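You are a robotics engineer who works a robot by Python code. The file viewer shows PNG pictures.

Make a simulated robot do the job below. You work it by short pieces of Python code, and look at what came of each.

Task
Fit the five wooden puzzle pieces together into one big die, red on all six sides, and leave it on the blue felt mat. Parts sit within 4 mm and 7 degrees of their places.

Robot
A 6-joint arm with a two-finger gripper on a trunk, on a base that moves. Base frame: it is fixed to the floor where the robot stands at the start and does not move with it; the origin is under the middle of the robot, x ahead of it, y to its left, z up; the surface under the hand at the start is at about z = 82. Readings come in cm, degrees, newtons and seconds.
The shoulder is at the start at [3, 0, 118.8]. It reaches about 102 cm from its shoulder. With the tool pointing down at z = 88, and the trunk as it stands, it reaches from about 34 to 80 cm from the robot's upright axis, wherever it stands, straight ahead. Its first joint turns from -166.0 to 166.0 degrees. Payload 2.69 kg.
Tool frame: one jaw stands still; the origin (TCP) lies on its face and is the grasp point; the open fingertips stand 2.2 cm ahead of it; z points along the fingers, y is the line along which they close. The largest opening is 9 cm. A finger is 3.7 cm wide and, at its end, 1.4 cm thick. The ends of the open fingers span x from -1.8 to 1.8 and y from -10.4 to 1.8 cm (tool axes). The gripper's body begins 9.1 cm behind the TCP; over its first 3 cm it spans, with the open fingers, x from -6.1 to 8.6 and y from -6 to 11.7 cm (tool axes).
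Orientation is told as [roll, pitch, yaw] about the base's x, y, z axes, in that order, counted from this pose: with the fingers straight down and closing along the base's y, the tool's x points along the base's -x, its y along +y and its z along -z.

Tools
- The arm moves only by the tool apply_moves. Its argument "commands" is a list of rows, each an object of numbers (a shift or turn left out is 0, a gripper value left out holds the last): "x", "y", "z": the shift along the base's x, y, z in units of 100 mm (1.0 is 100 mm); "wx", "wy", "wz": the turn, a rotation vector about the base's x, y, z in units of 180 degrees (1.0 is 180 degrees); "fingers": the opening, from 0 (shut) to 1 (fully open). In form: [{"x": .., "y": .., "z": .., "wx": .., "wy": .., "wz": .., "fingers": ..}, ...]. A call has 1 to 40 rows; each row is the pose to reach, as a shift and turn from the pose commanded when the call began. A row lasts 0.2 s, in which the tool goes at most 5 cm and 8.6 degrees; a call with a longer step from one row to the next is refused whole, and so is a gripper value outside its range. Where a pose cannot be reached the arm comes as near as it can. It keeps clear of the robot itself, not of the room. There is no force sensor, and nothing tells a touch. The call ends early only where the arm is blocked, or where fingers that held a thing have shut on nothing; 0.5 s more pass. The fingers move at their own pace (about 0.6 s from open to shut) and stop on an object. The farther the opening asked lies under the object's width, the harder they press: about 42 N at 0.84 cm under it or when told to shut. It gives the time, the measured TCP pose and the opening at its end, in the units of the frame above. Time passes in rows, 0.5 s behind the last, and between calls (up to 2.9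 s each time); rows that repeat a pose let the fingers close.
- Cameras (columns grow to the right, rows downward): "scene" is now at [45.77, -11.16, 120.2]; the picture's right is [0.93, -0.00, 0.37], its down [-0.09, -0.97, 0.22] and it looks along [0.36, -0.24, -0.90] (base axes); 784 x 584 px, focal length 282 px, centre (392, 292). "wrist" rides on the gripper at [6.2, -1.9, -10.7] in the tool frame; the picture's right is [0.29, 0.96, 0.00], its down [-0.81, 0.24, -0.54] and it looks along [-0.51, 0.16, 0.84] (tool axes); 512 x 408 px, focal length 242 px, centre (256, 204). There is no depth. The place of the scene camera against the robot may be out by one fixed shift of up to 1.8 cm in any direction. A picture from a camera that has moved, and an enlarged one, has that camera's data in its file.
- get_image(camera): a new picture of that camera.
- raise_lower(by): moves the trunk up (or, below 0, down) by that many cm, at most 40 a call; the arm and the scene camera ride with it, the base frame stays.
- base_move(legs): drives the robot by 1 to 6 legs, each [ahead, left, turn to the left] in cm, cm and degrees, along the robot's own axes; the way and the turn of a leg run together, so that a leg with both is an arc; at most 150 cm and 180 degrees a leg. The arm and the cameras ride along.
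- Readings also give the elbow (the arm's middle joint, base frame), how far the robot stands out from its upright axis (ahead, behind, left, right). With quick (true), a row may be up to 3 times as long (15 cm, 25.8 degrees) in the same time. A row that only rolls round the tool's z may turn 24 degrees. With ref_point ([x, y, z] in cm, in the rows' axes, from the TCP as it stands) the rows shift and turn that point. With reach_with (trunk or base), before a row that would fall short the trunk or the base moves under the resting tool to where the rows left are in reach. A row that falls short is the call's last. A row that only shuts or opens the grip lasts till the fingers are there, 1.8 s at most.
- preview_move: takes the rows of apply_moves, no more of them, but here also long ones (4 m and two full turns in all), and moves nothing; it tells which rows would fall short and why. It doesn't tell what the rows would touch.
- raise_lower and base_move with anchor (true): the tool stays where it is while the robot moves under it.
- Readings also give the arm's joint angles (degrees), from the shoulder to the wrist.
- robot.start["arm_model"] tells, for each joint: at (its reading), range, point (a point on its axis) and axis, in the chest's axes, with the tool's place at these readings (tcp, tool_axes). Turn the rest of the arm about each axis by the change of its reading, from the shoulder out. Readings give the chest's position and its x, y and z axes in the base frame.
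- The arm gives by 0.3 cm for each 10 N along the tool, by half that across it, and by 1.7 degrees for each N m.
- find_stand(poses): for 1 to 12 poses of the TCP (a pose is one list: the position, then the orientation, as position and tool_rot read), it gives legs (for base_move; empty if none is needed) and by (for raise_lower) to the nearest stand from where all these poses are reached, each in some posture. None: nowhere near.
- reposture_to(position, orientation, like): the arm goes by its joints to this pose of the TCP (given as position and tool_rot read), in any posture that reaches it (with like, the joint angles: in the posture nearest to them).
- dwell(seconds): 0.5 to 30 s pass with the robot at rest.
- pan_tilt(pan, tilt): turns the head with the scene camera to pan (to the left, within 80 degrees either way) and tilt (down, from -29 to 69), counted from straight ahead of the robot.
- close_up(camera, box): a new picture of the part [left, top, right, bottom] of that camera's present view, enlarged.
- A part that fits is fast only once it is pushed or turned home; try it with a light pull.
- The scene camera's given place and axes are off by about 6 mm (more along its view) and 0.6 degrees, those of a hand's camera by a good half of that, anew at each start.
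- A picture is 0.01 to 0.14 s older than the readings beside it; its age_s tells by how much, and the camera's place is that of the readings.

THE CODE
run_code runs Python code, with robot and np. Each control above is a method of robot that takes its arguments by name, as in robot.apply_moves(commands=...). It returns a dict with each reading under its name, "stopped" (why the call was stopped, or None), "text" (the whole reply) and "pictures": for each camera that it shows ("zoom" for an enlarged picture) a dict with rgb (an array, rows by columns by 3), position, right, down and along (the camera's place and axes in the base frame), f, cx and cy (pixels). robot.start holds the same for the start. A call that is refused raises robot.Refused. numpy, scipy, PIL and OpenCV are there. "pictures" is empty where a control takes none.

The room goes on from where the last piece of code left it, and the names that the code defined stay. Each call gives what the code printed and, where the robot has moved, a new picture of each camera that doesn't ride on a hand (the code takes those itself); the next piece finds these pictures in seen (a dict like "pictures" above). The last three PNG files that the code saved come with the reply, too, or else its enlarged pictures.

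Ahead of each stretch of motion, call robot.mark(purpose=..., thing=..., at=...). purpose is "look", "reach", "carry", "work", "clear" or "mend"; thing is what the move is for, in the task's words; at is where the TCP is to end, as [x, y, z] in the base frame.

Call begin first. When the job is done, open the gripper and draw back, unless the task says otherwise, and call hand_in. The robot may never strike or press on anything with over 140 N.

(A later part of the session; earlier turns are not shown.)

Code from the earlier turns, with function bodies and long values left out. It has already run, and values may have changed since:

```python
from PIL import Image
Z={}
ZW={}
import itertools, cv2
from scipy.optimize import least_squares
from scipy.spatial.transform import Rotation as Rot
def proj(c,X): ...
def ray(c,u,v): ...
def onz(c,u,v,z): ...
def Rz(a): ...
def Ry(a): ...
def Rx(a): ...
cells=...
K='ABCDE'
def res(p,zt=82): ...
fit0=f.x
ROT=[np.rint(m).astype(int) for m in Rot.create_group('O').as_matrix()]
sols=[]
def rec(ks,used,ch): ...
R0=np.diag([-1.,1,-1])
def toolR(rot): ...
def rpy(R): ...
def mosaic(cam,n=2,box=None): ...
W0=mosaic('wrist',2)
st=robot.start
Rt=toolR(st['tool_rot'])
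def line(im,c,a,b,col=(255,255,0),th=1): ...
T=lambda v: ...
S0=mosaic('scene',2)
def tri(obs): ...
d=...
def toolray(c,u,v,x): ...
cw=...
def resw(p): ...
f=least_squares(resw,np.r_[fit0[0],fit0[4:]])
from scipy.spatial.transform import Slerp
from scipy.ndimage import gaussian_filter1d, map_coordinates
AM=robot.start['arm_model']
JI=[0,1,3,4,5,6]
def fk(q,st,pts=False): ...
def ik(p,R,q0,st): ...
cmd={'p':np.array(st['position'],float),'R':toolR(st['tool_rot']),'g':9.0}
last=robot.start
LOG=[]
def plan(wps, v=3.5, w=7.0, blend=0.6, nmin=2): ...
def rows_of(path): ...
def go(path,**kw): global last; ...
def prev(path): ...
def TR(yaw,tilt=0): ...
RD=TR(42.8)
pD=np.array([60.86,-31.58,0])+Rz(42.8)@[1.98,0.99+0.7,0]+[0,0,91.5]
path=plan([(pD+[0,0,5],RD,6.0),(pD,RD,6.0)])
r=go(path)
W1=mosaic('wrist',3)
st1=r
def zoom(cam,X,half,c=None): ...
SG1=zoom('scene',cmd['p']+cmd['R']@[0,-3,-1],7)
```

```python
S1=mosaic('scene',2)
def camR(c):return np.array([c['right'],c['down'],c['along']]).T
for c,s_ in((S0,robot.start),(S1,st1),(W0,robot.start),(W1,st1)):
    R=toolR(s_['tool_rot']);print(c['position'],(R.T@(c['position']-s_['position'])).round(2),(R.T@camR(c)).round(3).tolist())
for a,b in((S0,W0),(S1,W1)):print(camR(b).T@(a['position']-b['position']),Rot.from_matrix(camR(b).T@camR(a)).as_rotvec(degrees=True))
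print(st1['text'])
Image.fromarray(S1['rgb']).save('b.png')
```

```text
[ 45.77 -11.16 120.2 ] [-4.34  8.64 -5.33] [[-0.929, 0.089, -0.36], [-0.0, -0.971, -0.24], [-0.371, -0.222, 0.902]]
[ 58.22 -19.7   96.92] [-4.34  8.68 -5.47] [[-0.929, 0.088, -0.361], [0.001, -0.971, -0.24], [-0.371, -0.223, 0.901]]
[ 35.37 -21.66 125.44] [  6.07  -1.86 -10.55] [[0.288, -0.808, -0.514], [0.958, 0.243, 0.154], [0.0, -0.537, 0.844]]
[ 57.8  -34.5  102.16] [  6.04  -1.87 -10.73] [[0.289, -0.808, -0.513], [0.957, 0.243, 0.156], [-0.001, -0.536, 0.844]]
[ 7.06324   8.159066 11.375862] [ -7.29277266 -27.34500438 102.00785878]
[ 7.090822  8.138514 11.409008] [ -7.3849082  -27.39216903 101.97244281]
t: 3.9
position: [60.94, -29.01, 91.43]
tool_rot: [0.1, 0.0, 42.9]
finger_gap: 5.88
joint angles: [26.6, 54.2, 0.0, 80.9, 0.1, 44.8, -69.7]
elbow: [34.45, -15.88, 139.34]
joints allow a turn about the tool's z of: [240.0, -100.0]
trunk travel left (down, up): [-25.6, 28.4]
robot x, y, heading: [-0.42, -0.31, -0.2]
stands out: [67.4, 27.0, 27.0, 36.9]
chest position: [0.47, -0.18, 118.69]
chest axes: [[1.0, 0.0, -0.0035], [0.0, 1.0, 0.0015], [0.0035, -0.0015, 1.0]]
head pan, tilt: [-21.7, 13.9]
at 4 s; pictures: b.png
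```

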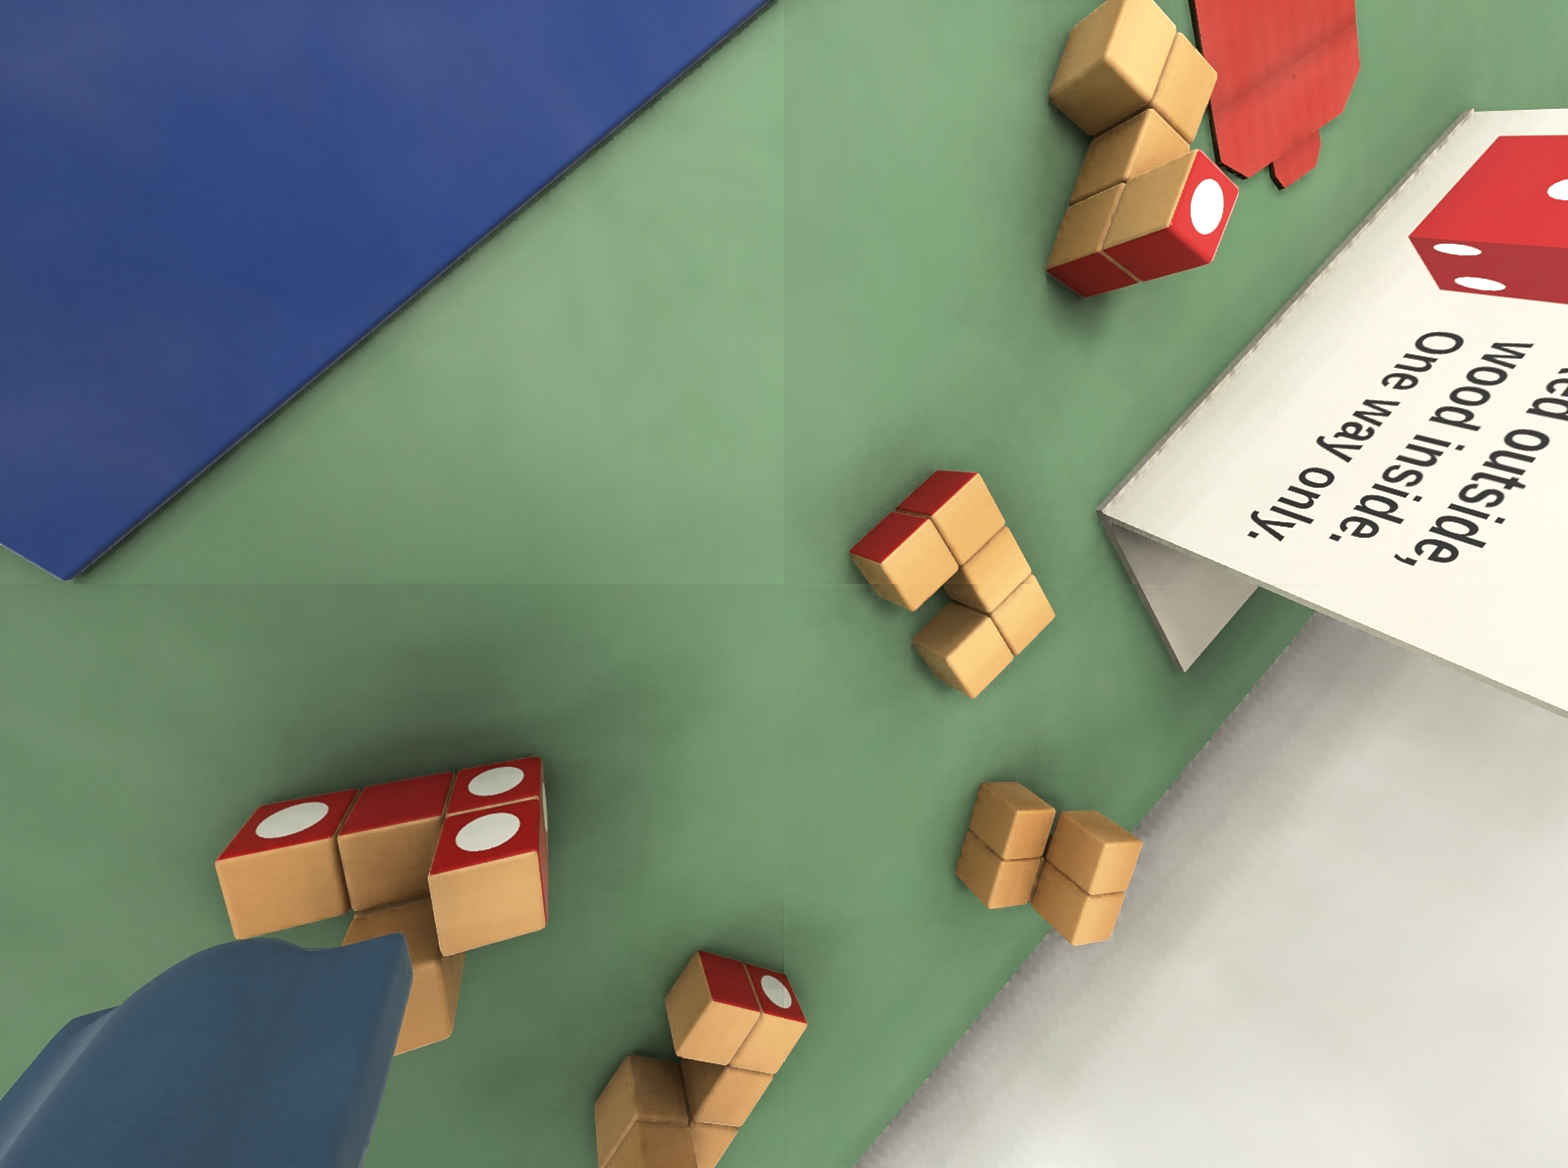

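```python
def zoom(cam,X,half,c=None):
    if c is None:c=robot.get_image(camera=cam)['pictures'][cam]
    cc_=fix(c,cam);u,v=proj(cc_,X)[0];h=half*c['f']/((np.array(X)-cc_['position'])@c['along'])
    H,W=c['rgb'].shape[:2];h=min(h,H/2);hw=h*W/H
    u=np.clip(u,hw,W-hw);v=np.clip(v,h,H-h)
    return robot.close_up(camera=cam,box=[max(0,float(u-hw)),max(0,float(v-h)),min(W,float(u+hw)),min(H,float(v+h))])['pictures']['zoom']
CAL={'wrist':np.zeros(6),'scene':np.r_[camR(S0).T@[0.6,-1.1,0],0,0,0]}
def fix(c,cam,cal=None):
    k=CAL[cam] if cal is None else cal
    R=camR(c);U,_,V=np.linalg.svd(R);R=U@V
    R2=R@Rot.from_rotvec(k[3:6],degrees=True).as_matrix()
    d=dict(c);d.update(position=c['position']+R@k[:3],right=R2[:,0],down=R2[:,1],along=R2[:,2]);return d
def edges(c,step=4):
    im=cv2.GaussianBlur(c['rgb'].astype(np.float32),(0,0),1.0)
    s=(im[...,0]-im[...,1])/(im.sum(2)+1)
    m=((s>0.03)|(im.min(2)>170)&(s>0.02)).astype(np.uint8);m=cv2.morphologyEx(m,cv2.MORPH_OPEN,np.ones((3,3)))
    cs,_=cv2.findContours(m,cv2.RETR_LIST,cv2.CHAIN_APPROX_NONE)
    cs=[x[::step,0] for x in cs if len(x)>60]
    if not cs:return np.zeros((0,2))
    P=np.vstack(cs).astype(float);H,W=m.shape
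    P=P[(P[:,0]>8)&(P[:,0]<W-9)&(P[:,1]>8)&(P[:,1]<H-9)]
    mb=cv2.GaussianBlur(m.astype(np.float32),(0,0),2.5);gy,gx=np.gradient(mb)
    ii=P.astype(int);n=-np.c_[gx[ii[:,1],ii[:,0]],gy[ii[:,1],ii[:,0]]];n/=np.linalg.norm(n,axis=1,keepdims=True)+1e-9
    ts=np.arange(-4,4.01,.25);Q=P[:,None]+ts[None,:,None]*n[:,None]
    V=np.stack([map_coordinates(im[...,i],[Q[...,1],Q[...,0]],order=1) for i in range(3)],-1)
    o=V[:,-1];green=(o[:,1]>o[:,0]*1.1)&(o[:,1]>o[:,2]*1.1);mat=(o[:,2]>o[:,1]*1.35)&((o[:,2]-o[:,1])>1.9*(o[:,1]-o[:,0]))
    ch=V[...,0]-np.where(green[:,None],V[...,1],V[...,2])
    a=np.clip((ch-ch[:,-1:])/(ch[:,:1]-ch[:,-1:]+1e-6),0,1);t=-4+a.mean(1)*8
    return (P+t[:,None]*n)[green|mat]
CORN=np.array(list(itertools.product((-1,1),repeat=3)),float)
GEO=dict(p=2.0,h=0.98,r=0.1,zt=82.0)
def sdist(c,E,objs,g=None):
    g=g or GEO;best=np.full(len(E),1e9)
    for k,R,t in objs:
        for ce in cells[k]:
            X=(np.array(ce)*g['p']+CORN*(g['h']-g['r']))@R.T+t
            q=proj(c,X);hi=cv2.convexHull(q.astype(np.float32),returnPoints=False)[:,0]
            A=X[hi]-c['position'];B=np.roll(A,-1,0)
            D=c['along']+np.outer((E[:,0]-c['cx'])/c['f'],c['right'])+np.outer((E[:,1]-c['cy'])/c['f'],c['down']);D/=np.linalg.norm(D,axis=1,keepdims=True)
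            N=np.cross(A,B);N*=np.sign(N@A.mean(0))[:,None];ins=((D@N.T)>0).all(1)
            e=B-A;ad=D@A.T;ed=D@e.T
            aa=(A*A).sum(1)-ad**2;ae=(A*e).sum(1)-ad*ed;ee=(e*e).sum(1)-ed**2
            s=np.clip(-ae/(ee+1e-12),0,1);d=np.sqrt(np.maximum(aa+2*s*ae+s*s*ee,0)).min(1)
            best=np.minimum(best,np.where(ins,-d,d)-g['r'])
    return best
def draw(c,objs,E=None):
    im=c['rgb'].copy()
    for k,R,t in objs:
        for ce in cells[k]:
            X=(np.array(ce)*GEO['p']+CORN*GEO['h'])@R.T+t
            for i in range(8):
                for j in range(i):
                    if np.abs(CORN[i]-CORN[j]).sum()==2:line(im,c,X[i],X[j],(0,255,255))
    if E is not None:
        for e in E:cv2.circle(im,(int(round(e[0])),int(round(e[1]))),1,(255,0,255),-1)
    return im
def sheet(ims,name,nc=3,h=400):
    ims=[cv2.resize(i,(int(h*4/3),h),interpolation=cv2.INTER_AREA) for i in ims]
    while len(ims)%nc:ims.append(ims[0]*0)
    Image.fromarray(np.vstack([np.hstack(ims[i:i+nc]) for i in range(0,len(ims),nc)])).save(name)
PO={'A':[65.2,-2.2,23.0],'B':[68.54,-15.04,-9.22],'C':[80.21,-22.56,29.27],'D':[60.86,-31.58,42.82],'E':[73.19,-31.51,6.0]}
def obj(k,po=None,g=None):
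    g=g or GEO;x,y,a=PO[k] if po is None else po;return (k,Rz(a),np.array([x,y,g['zt']+g['h']]))
def ctr(o):
    c=np.array(cells[o[0]]);return o[1]@((c.min(0)+c.max(0))/2*GEO['p'])+o[2]
OBS=[(0,'scene',k,Z[k]) for k in K]+[(0,'wrist',k,ZW[k]) for k in 'BCDE']
for k in K:OBS.append((1,'scene',k,zoom('scene',ctr(obj(k)),4.6)))
for k in 'BCD':OBS.append((1,'wrist',k,zoom('wrist',ctr(obj(k)),4.2)))
ED=[edges(o[3]) for o in OBS]
sheet([draw(fix(o[3],o[1]),[obj(o[2])],e) for o,e in zip(OBS,ED)][8:],'a.png')
```

```text
at 4 s; pictures: a.png
```

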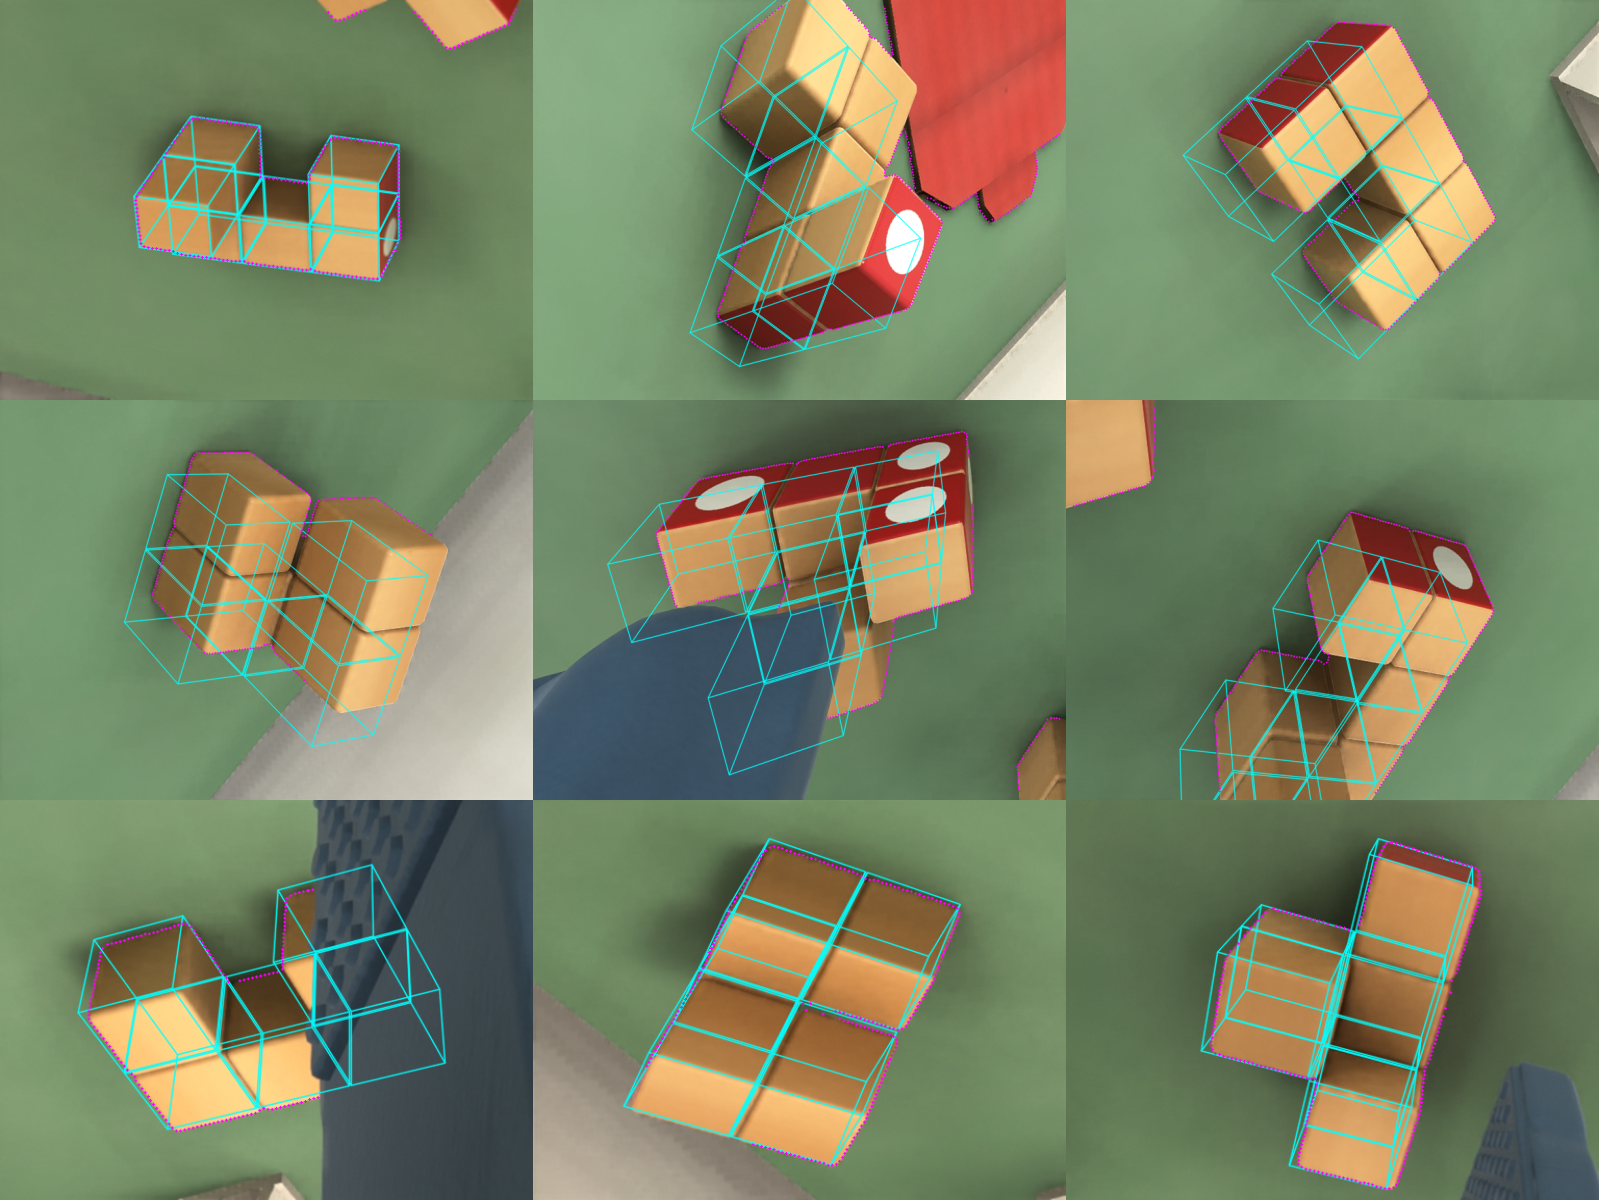

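```python
import time
CAL={'wrist':np.zeros(9),'scene':np.r_[np.zeros(6),0.6,-1.1,0]}
def fix(c,cam,cal=None):
    k=CAL[cam] if cal is None else cal
    R=camR(c);U,_,V=np.linalg.svd(R);R=U@V
    R2=R@Rot.from_rotvec(k[3:6],degrees=True).as_matrix()
    d=dict(c);d.update(position=c['position']+R@k[:3]+k[6:9],right=R2[:,0],down=R2[:,1],along=R2[:,2],cx=c['cx']-.5,cy=c['cy']-.5);return d
def unpack(x):
    return dict(p=x[0],h=x[1],r=x[2],zt=x[3]),{'wrist':np.r_[x[4:10],0,0,0],'scene':x[10:19]},{k:x[19+3*i:22+3*i] for i,k in enumerate(K)},x[34:].reshape(-1,6)
def nudge(c,d,p0):
    R=Rot.from_rotvec(d[3:],degrees=True).as_matrix();c=dict(c)
    c.update(position=R@(c['position']-p0)+p0+d[:3],right=R@c['right'],down=R@c['down'],along=R@c['along']);return c
STP=[np.array(robot.start['position']),np.array(st1['position'])]
def bundle(x,thr,fs,npt=90):
    g,cal,po,dv=unpack(x);sel=[]
    for (i,cam,k,c),E in zip(OBS,ED):
        d=sdist(nudge(fix(c,cam,cal[cam]),dv[i],STP[i]),E,[obj(k,po[k],g)],g);E=E[np.abs(d)<thr];sel.append(E[::max(1,len(E)//npt)])
    def rs(x):
        g,cal,po,dv=unpack(x);o=[]
        for (i,cam,k,c),E in zip(OBS,sel):
            d=sdist(nudge(fix(c,cam,cal[cam]),dv[i],STP[i]),E,[obj(k,po[k],g)],g)
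            o.append(np.sign(d)*fs*np.sqrt(np.log1p((d/fs)**2))/(0.04 if i==0 else 0.025))
        o+=[x[4:7]/.25,x[7:10]/.3,x[10:13]/.5,x[13:16]/.5,x[16:19]/1.0,(dv/[.04,.04,.04,.06,.06,.06]).ravel()]
        return np.concatenate(o)
    f=least_squares(rs,x,max_nfev=10,x_scale=np.ones(len(x)))
    g,cal,po,dv=unpack(f.x)
    rms=[round(float(np.median(np.abs(sdist(nudge(fix(c,cam,cal[cam]),dv[i],STP[i]),E,[obj(k,po[k],g)],g)))),3) for (i,cam,k,c),E in zip(OBS,sel)]
    return f,rms
x=np.r_[2,.98,.1,82,CAL['wrist'][:6],CAL['scene'],np.concatenate([PO[k] for k in K]),np.zeros(12)]
t0=time.time()
for thr,fs in((.9,.3),(.3,.05),(.1,.02)):
    f,rms=bundle(x,thr,fs,60);x=f.x;print(rms,time.time()-t0)
np.set_printoptions(precision=3,suppress=True,linewidth=160)
print(unpack(x));print('sd',np.sqrt(np.diag(np.linalg.inv(f.jac.T@f.jac)))[:34])
XB=x;GEO,CAL,PO,DV=unpack(x)
sheet([draw(fix(o[3],o[1]),[obj(o[2])],e) for o,e in zip(OBS,ED)][8:],'a.png')
```

```text
[0.006, 0.007, 0.005, 0.006, 0.005, 0.007, 0.005, 0.006, 0.005, 0.038, 0.009, 0.005, 0.005, 0.003, 0.003, 0.004, 0.006] 4.322841644287109
[0.004, 0.003, 0.002, 0.006, 0.003, 0.007, 0.004, 0.005, 0.007, 0.005, 0.002, 0.003, 0.002, 0.002, 0.004, 0.003, 0.005] 9.076602697372437
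[0.003, 0.003, 0.002, 0.006, 0.003, 0.006, 0.004, 0.005, 0.007, 0.003, 0.001, 0.003, 0.003, 0.002, 0.005, 0.003, 0.004] 13.445258617401123
({'p': np.float64(1.9964327960335773), 'h': np.float64(1.0027349573522468), 'r': np.float64(0.1770303557462751), 'zt': np.float64(82.10593346587397)}, {'wrist': array([-0.055, -0.066, -0.035, -0.102,  0.14 ,  0.106,  0.   ,  0.   ,  0.   ]), 'scene': array([-0.403,  0.312, -0.12 , -0.108,  0.133, -0.011,  0.862, -0.694,  0.106])}, {'A': array([65.065, -2.118, 23.187]), 'B': array([ 68.439, -14.947,  -9.203]), 'C': array([ 80.118, -22.549,  29.718]), 'D': array([ 60.707, -31.506,  42.652]), 'E': array([ 73.027, -31.377,   5.892])}, array([[-0.007,  0.004, -0.009,  0.013,  0.012, -0.001],
       [ 0.007, -0.004,  0.009,  0.009, -0.016,  0.002]]))
sd [0.005 0.004 0.01  0.258 0.141 0.167 0.216 0.056 0.126 0.189 0.191 0.144 0.408 0.095 0.077 0.2   0.037 0.035 0.488 0.086 0.084 0.262 0.097 0.093 0.238 0.123
 0.122 0.253 0.137 0.113 0.238 0.14  0.122 0.25 ]
at 4 s; pictures: a.png
```

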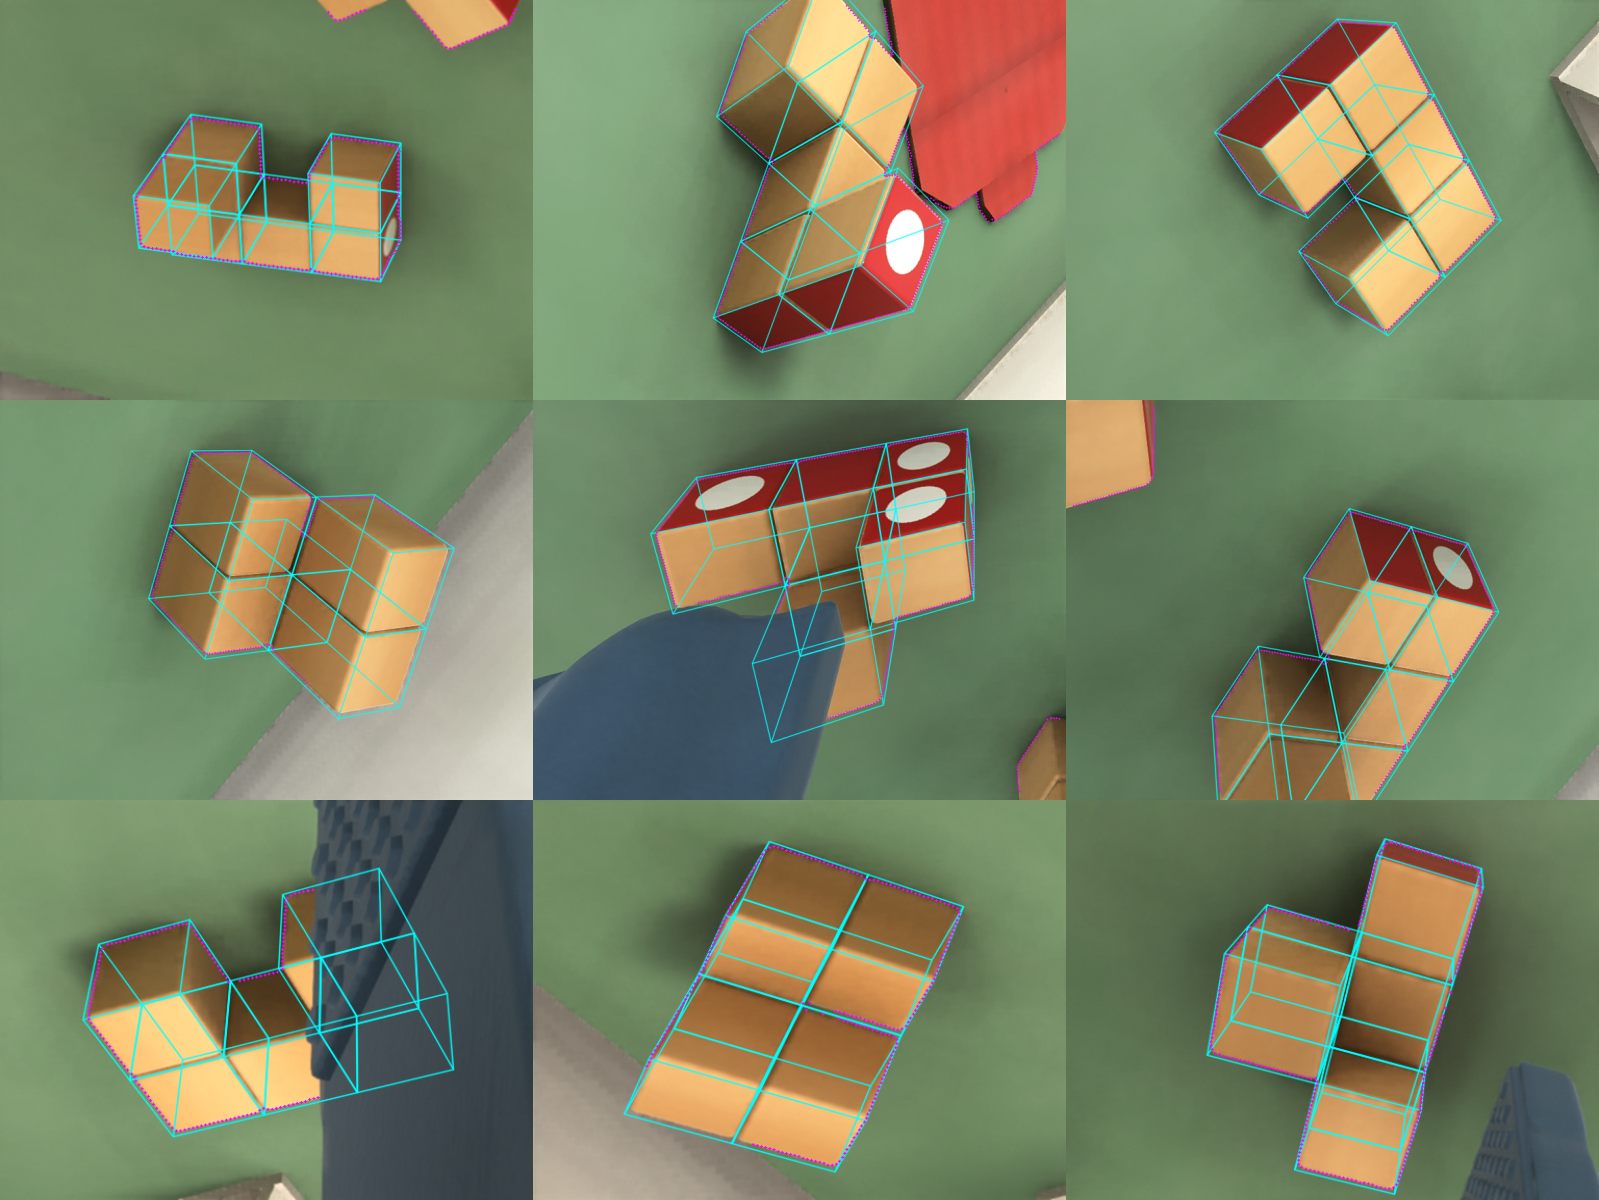

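```python
J1=mosaic('wrist',2,[40,105,200,232.5]);Image.fromarray(np.clip(J1['rgb']*1.4,0,255).astype(np.uint8)).save('a.png')
J2=mosaic('wrist',2,[190,145,380,296.4]);Image.fromarray(np.clip(J2['rgb']*1.4,0,255).astype(np.uint8)).save('b.png')
J3=mosaic('scene',1,[0,400,247,584]);Image.fromarray(np.clip(J3['rgb']*1.4,0,255).astype(np.uint8)).save('c.png')
```

```text
at 4 s; pictures: a.png, b.png, c.png
```

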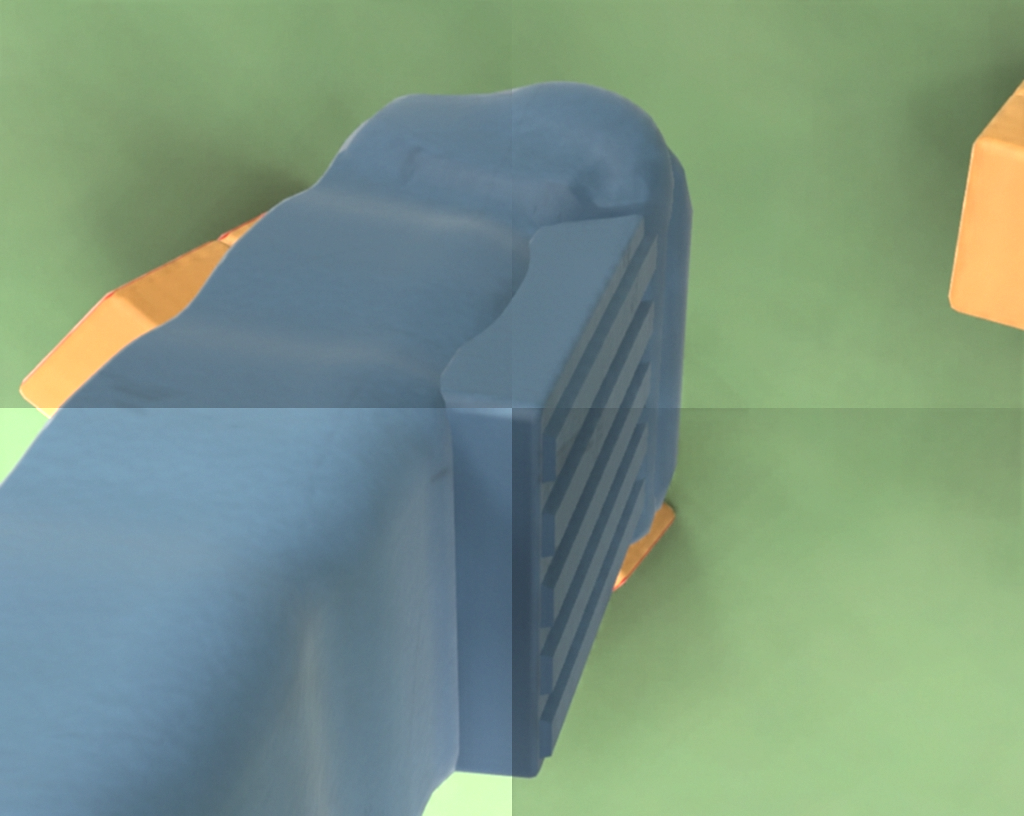

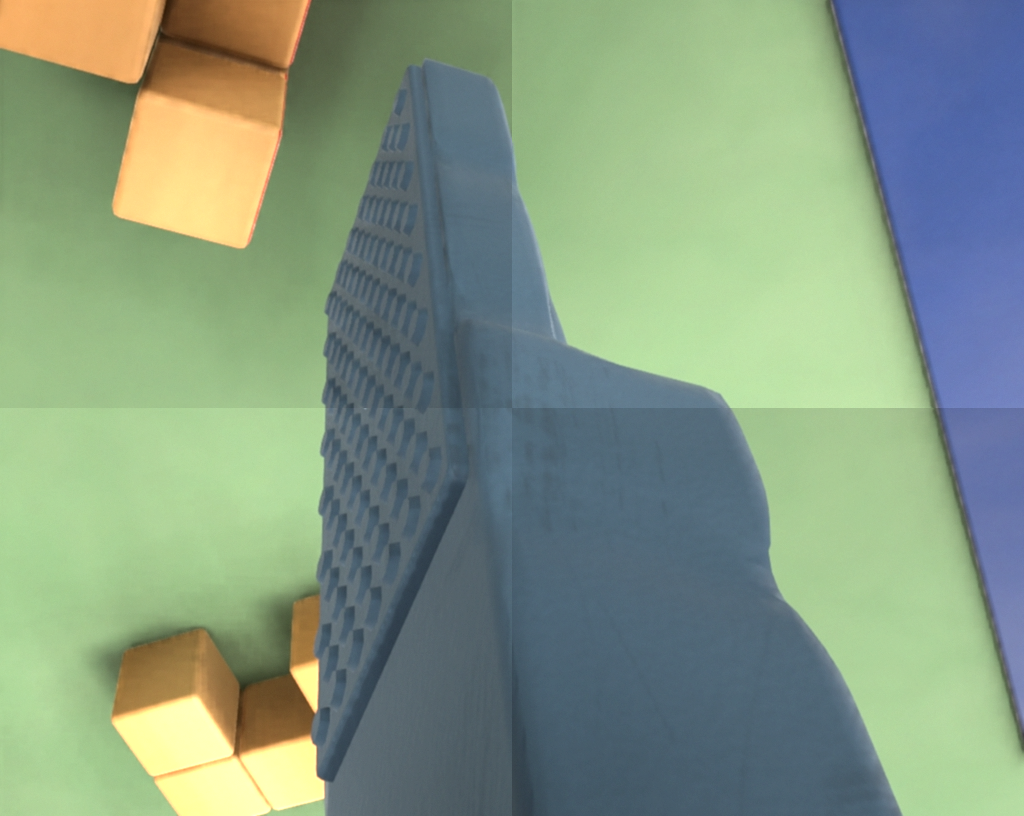

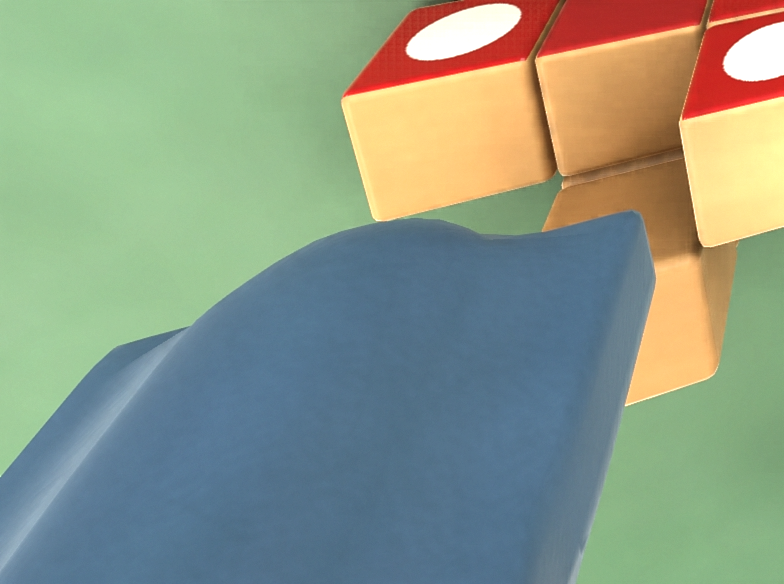

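```python
def intool(c,p,R):
    d=dict(c);d.update(position=R.T@(c['position']-p),right=R.T@c['right'],down=R.T@c['down'],along=R.T@c['along']);return d
WT={'p':np.array([6.16,-1.87,-10.68]),'R':None}
M=(toolR(robot.start['tool_rot']).T@camR(W0)+toolR(st1['tool_rot']).T@camR(W1))/2;U,_,V=np.linalg.svd(M);WT['R']=U@V
def toolpose(w):
    U,_,V=np.linalg.svd(camR(w));R=U@V@WT['R'].T;return w['position']-R@WT['p'],R
def wt(c):return intool(fix(c,'wrist'),*toolpose(c))
def sym(c,a,b):
    c=wt(c)
    f=least_squares(lambda x:(proj(c,np.array([x,x*[-1,1,1]]))-[a,b]).ravel(),[1.5,-3,0]);return f.x,np.abs(f.fun).max().round(1)
print('toolpose',toolpose(W0)[0],toolpose(W1)[0],cmd['p'])
print('pad base',sym(J1,(540,410),(540,776)))
print('pad end',sym(J1,(643,216),(632,545)))
print('tip',sym(J1,(680,163),(675,475)),sym(J1,(691,205),(675,475)))
print('ridge0',sym(J1,(556,436),(551,755)))
print('open pad base',sym(W0,(108,322),(129,449)))
print('fixed base',sym(J2,(455,478),(319,777)))
print('fixed tip',sym(J2,(410,66),(328,293)))
def onplane(c,u,v,ax,val):
    d=ray(c,u,v);return c['position']+d*(val-c['position'][ax])/d[ax]
for uv in[(691,205),(680,163),(660,130),(610,92),(560,82),(405,96),(315,188),(270,210),(160,325)]:print(uv,onplane(wt(J1),*uv,0,1.3),onplane(wt(J1),*uv,0,1.7))
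for uv in[(675,475),(650,530)]:print(uv,onplane(wt(J1),*uv,0,-1.3),onplane(wt(J1),*uv,0,-1.7))
sc=intool(fix(J3,'scene'),*toolpose(W1));print('scene cam',sc['position'])
for uv in[(638,212),(655,275),(480,237),(118,346),(590,560)]:print(uv,[onplane(sc,*uv,1,y) for y in(.15,.9)])
for uv in[(426,61),(492,79)]:print(uv,[onplane(wt(J2),*uv,0,x) for x in(1.5,1.7,1.85)])
```

```text
toolpose [ 41.516 -19.799 114.75 ] [ 61.017 -28.92   91.482] [ 61.165 -28.995  91.5  ]
pad base (array([ 1.364, -5.42 , -2.599]), np.float64(1.9))
pad end (array([ 1.409, -5.972,  0.296]), np.float64(2.1))
tip (array([ 1.412, -6.116,  1.482]), np.float64(7.0)) (array([ 1.212, -5.958,  1.184]), np.float64(0.3))
ridge0 (array([ 1.195, -5.356, -2.561]), np.float64(0.1))
open pad base (array([ 1.367, -7.365, -3.208]), np.float64(0.6))
fixed base (array([ 1.478,  0.134, -4.453]), np.float64(2.2))
fixed tip (array([1.471, 0.112, 2.309]), np.float64(2.2))
(691, 205) [ 1.3   -5.889  0.975] [ 1.7   -5.568  0.027]
(680, 163) [ 1.3   -6.251  1.736] [ 1.7   -5.9    0.726]
(660, 130) [ 1.3   -6.625  2.318] [ 1.7   -6.244  1.26 ]
(610, 92) [ 1.3   -7.24   2.858] [ 1.7   -6.809  1.757]
(560, 82) [ 1.3   -7.605  2.758] [ 1.7   -7.144  1.665]
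(405, 96) [ 1.3   -8.222  1.534] [ 1.7   -7.711  0.541]
(315, 188) [ 1.3   -7.798 -0.44 ] [ 1.7   -7.322 -1.272]
(270, 210) [ 1.3   -7.806 -0.921] [ 1.7   -7.329 -1.714]
(160, 325) [ 1.3   -7.417 -2.611] [ 1.7   -6.972 -3.267]
(675, 475) [-1.3   -6.003  1.325] [-1.7   -6.219  1.964]
(650, 530) [-1.3   -5.863  0.413] [-1.7   -6.072  1.003]
scene cam [-3.945  7.298 -5.557]
(638, 212) [array([-1.235,  0.15 ,  3.014]), array([-1.52 ,  0.9  ,  2.115])]
(655, 275) [array([-1.527,  0.15 ,  2.194]), array([-1.78 ,  0.9  ,  1.381])]
(480, 237) [array([0.042, 0.15 , 3.234]), array([-0.377,  0.9  ,  2.312])]
(118, 346) [array([2.348, 0.15 , 3.073]), array([1.688, 0.9  , 2.167])]
(590, 560) [array([-1.578,  0.15 , -0.026]), array([-1.826,  0.9  , -0.606])]
(426, 61) [array([1.5  , 0.313, 2.508]), array([1.7  , 0.217, 1.949]), array([1.85 , 0.145, 1.53 ])]
(492, 79) [array([1.5  , 1.064, 2.536]), array([1.7  , 0.936, 1.975]), array([1.85 , 0.841, 1.555])]
at 4 s; pictures: none, as the robot has not moved
```

```python
GEO['p']=2.0
def now():
    return toolpose(robot.get_image(camera='wrist')['pictures']['wrist'])
def rv(R):return Rot.from_matrix(R).as_rotvec(degrees=True)
def report():
    p,R=now();print('actual',p,'dp',p-cmd['p'],'dR',rv(R@cmd['R'].T));return p,R
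report()
o=obj('D');RD=TR(PO['D'][2]);g=o[2]+o[1]@[2.0,1.0,0];g[2]=84.95
off=np.array([0.1,-0.05,0]);ty=RD[:,1]
path=plan([(g+off+0.5*ty+[0,0,2],RD,None),(g+off+0.2*ty,RD,None)],v=2.0)
go(path);report()
def views(X,half=4.5):
    out=[]
    for cam in('wrist','scene'):
        z=zoom(cam,X,half);out.append((cam,z,edges(z)))
    return out
V=views(ctr(o));sheet([draw(fix(z,cam),[o],E) for cam,z,E in V],'a.png',2,584)
```

```text
actual [ 61.017 -28.92   91.482] dp [-0.148  0.075 -0.018] dR [0.081 0.101 0.14 ]
t 5.2 stopped None pos [61.41, -29.38, 85.04] rot [0.2, 0.0, 42.9] gap 5.88 q [26.9, 61.3, 0.0, 77.5, 0.1, 41.1, -69.9] chest [0.5, -0.2, 118.69]
  err [-0.05 -0.06  0.09] [0.15 0.14 0.25] fk err [-0.16 -0.21  0.33]
actual [ 61.508 -29.461  85.11 ] dp [ 0.044 -0.142  0.16 ] dR [0.109 0.005 0.351]
at 5 s; pictures: scene, a.png
```

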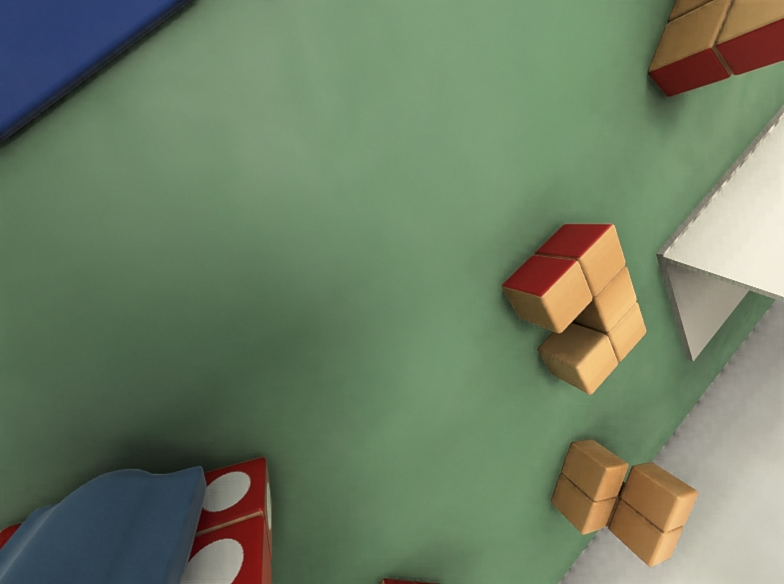

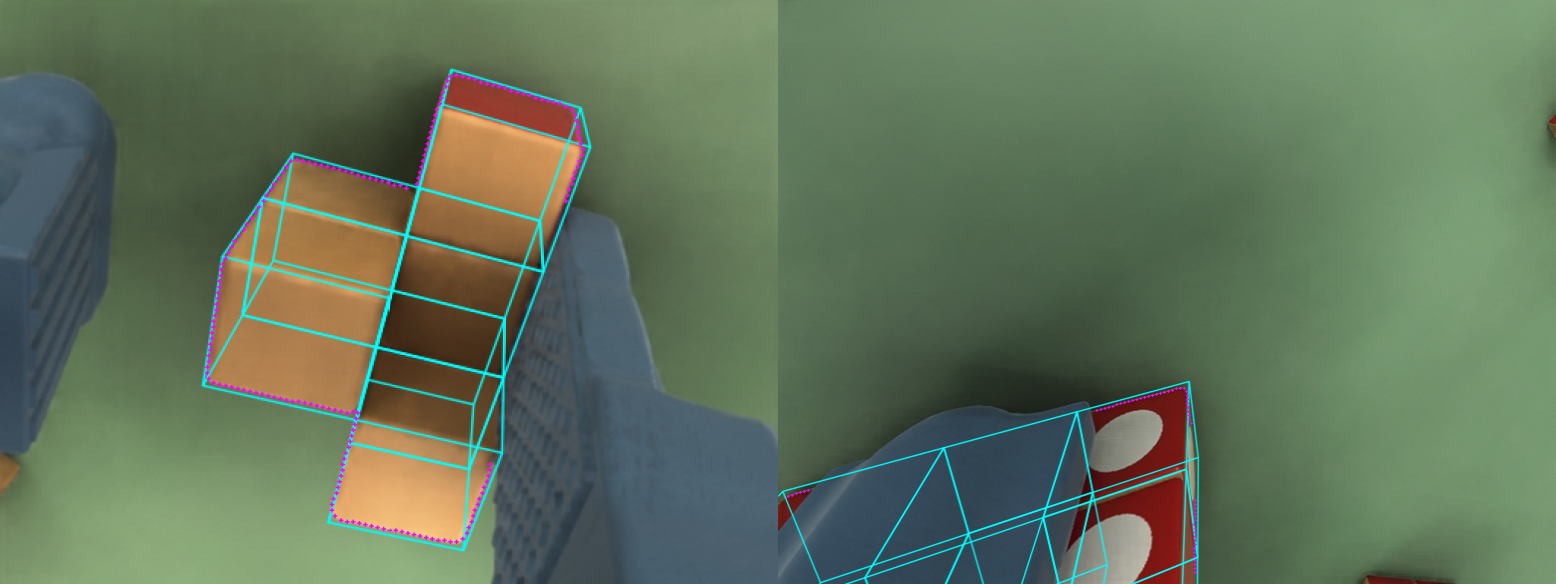

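```python
def apply(o,d):
    c=ctr(o);R=Rot.from_rotvec(d[3:],degrees=True).as_matrix();return (o[0],R@o[1],R@(o[2]-c)+c+d[:3])
FREE=[1,1,1,10,10,10];PLAN=[1,1,.05,.1,.1,10]
def fitobjs(V,objs,sig,stages=((.5,.15),(.15,.04),(.06,.015)),verbose=True):
    sig=np.array(sig,float).reshape(len(objs),6);x=np.zeros(6*len(objs));C=[fix(z,cam) for cam,z,E in V]
    cur=lambda x:[apply(o,d) for o,d in zip(objs,x.reshape(-1,6))]
    for thr,fs in stages:
        sel=[]
        for c,(cam,z,E) in zip(C,V):
            if len(E):E=E[np.abs(sdist(c,E,cur(x)))<thr]
            sel.append(E[::max(1,len(E)//200)])
        def rs(x):
            ob=cur(x);d=np.concatenate([sdist(c,E,ob) for c,E in zip(C,sel) if len(E)])
            return np.r_[np.sign(d)*fs*np.sqrt(np.log1p((d/fs)**2))/.025,x/sig.ravel()]
        f=least_squares(rs,x,max_nfev=10,method='trf',x_scale=1.0);x=f.x
    ob=cur(x)
    if verbose:
        sd=np.sqrt(np.diag(np.linalg.inv(f.jac.T@f.jac))).reshape(-1,6)
        print('n',[len(E) for E in sel],'med',[np.median(np.abs(sdist(c,E,ob))).round(4).item() for c,E in zip(C,sel) if len(E)])
        for o,d,s in zip(ob,x.reshape(-1,6),sd):print(' ',o[0],'shift',d,'sd',s)
    return ob
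def show(V,objs,name='a.png'):sheet([draw(fix(z,cam),objs,E) for cam,z,E in V],name,2,584)
def rel(o,p,R):return (o[0],R.T@o[1],R.T@(o[2]-p))
def absol(h,p,R):return (h[0],R@h[1],R@h[2]+p)
def snap(R):return max(ROT,key=lambda M:np.trace(M.T@R))
def grip(g):return go([(cmd['p'],cmd['R'],g)])
o=fitobjs(V,[obj('D')],[FREE])[0];h=rel(o,*now());print(h[2],rv(h[1]@snap(h[1]).T))
STP.append(now()[0])
for k in 'BC':OBS.append((2,'scene',k,zoom('scene',ctr(obj(k)),4.6)));ED.append(edges(OBS[-1][3]))
OBS.append((2,'wrist','D',V[0][1]));ED.append(V[0][2])
grip(3.3);report()
V=views(ctr(o));o=fitobjs(V,[o],[FREE])[0];hD=rel(o,*now());print(hD[2],rv(hD[1]@snap(hD[1]).T));show(V,[o])
for uv in[(1000,302),(1146,860)]:print(onz(fix(W1,'wrist'),*uv,82.3))
print(tri([(fix(W1,'wrist'),1000,302),(fix(S1,'scene'),66,580),(fix(W0,'wrist'),381,305),(fix(S0,'scene'),693,677)]))
print([onz(fix(W0,'wrist'),*uv,82.3) for uv in[(699,235),(437,110)]])
```

```text
n [191, 57] med [0.0033, 0.0197]
  D shift [ 0.024 -0.01  -0.015 -0.124 -0.103  0.242] sd [0.005 0.003 0.007 0.146 0.133 0.09 ]
[ 1.977 -0.987  2.015] [0.244 0.079 0.11 ]
t 6.5 stopped None pos [61.36, -29.57, 85.13] rot [-0.1, 0.0, 42.5] gap 3.87 q [26.8, 61.1, 0.0, 77.9, -0.1, 40.5, -69.2] chest [0.5, -0.2, 118.69]
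  err [-0.1  -0.25  0.18] [-0.07 -0.07 -0.15] fk err [-0.11 -0.17  0.36]
actual [ 61.376 -29.447  85.042] dp [-0.088 -0.129  0.092] dR [-0.184 -0.175 -0.208]
n [153, 35] med [0.0062, 0.0143]
  D shift [-0.165  0.028  0.021 -0.472 -0.935 -0.905] sd [0.005 0.005 0.008 0.242 0.204 0.16 ]
[ 1.958 -0.948  1.963] [ 0.887 -0.352  0.456]
[ 54.241 -28.675  82.3  ]
[56.7   -4.901 82.3  ]
(array([ 54.245, -28.667,  82.3  ]), [np.float64(0.01), np.float64(0.03), np.float64(0.09), np.float64(0.06)])
[array([40.024, -3.261, 82.3  ]), array([ 37.498, -26.829,  82.3  ])]
at 7 s; pictures: scene, a.png
```

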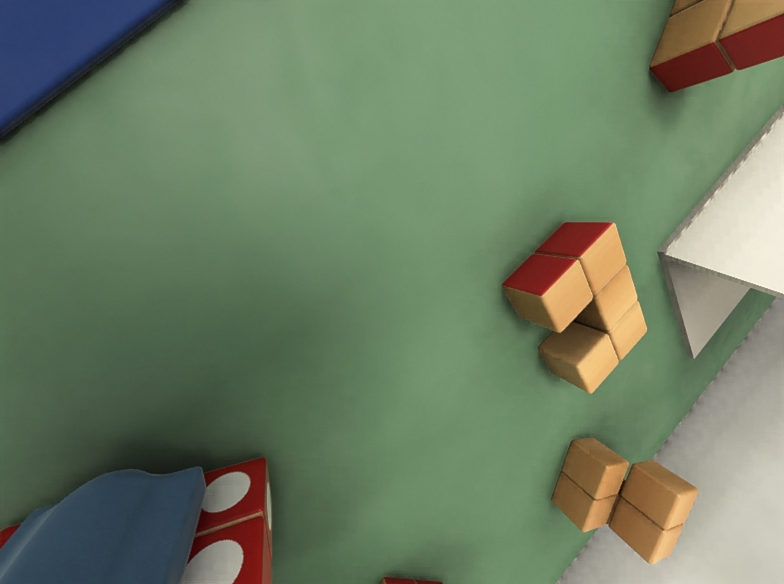

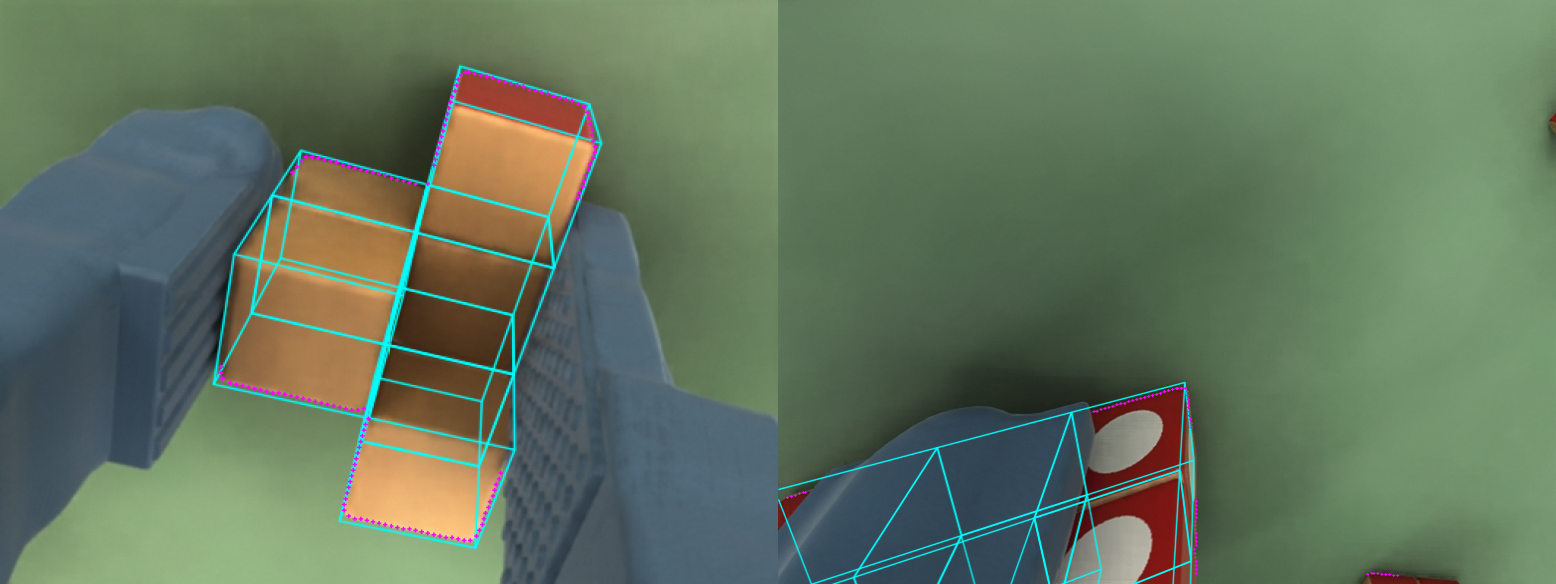

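```python
q=last['joint angles']
for name,p,R in[('D place',[44,-17,85.2],TR(110)),('E pick',[74,-30,85],TR(6)),('E place',[47,-13,85],TR(20)),('C1 pick',[78,-20.5,85],TR(29.7,-45)),('C1 put',[65,-28,87],TR(35,45)),('C2 pick',[64,-29,87],TR(35,-45)),('C2 put',[47,-15,89],TR(20,45)),('A pick',[66,-5,86.5],TR(23)),('B1 pick',[67.5,-13.5,85],TR(80.8,45)),('B1 put',[62,-28,87],TR(35,-45)),('B2 pick',[64,-27,87],TR(35,45)),('B2 put',[49,-12,89],TR(-70,-45))]:
    q,e=ik(np.array(p,float),R,last['joint angles'],last);print(name,q.round(0),round(e,2),robot.find_stand(poses=[list(map(float,p))+rpy(R).tolist()])['text'])
for k in 'BC':
    z=zoom('scene',ctr(obj(k)),4.6);fitobjs([('scene',z,edges(z))],[obj(k)],[FREE])
```

```text
D place [  23.   45.    0.  121.    0.   13. -133.] 0.0 legs: []
by: 0.0
E pick [ 23.  83.   0.  29.   0.  67. -29.] 0.0 legs: [[15.0, -7.5, 0.0]]
by: 0.0
E place [ 16.  46.   0. 119.  -0.  15. -36.] 0.0 legs: []
by: 0.0
C1 pick [  26.   71.    0.   69.   76.   37. -119.] 0.0 legs: [[7.5, 0.0, 0.0]]
by: 0.0
C1 put [ 14.  95.   0.  12. -33. 103. -48.] 0.58 legs: [[15.0, -15.0, 0.0]]
by: 0.0
C2 pick [  39.   63.    0.   86.   73.   45. -135.] 0.0 legs: []
by: 0.0
C2 put [  9.  60.   0.  88. -21.  74. -15.] 0.0 legs: []
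by: 0.0
A pick [  4.  58.   0.  83.  -0.  39. -27.] 0.0 legs: []
by: 0.0
B1 pick [ -3.  72.   0.  68. -51.  64. -45.] 0.0 legs: [[7.5, 0.0, 0.0]]
by: 0.0
B1 put [  40.   61.    0.   91.   76.   45. -140.] 0.0 legs: []
by: 0.0
B2 pick [ 13.  89.   0.  24. -32.  99. -44.] 0.0 legs: [[15.0, -7.5, 0.0]]
by: 0.0
B2 put [ -6.  48.   0. 127.  81. -44.  -7.] 0.0 legs: []
by: 0.0
n [288] med [0.0018]
  B shift [ 0.021  0.002 -0.044  0.021  0.032  0.038] sd [0.008 0.005 0.007 0.135 0.1   0.087]
n [183] med [0.0038]
  C shift [ 0.098 -0.013 -0.059 -0.093  0.152 -0.262] sd [0.027 0.004 0.012 0.171 0.318 0.342]
at 7 s; pictures: scene, 101_zoom.png, 103_zoom.png
```

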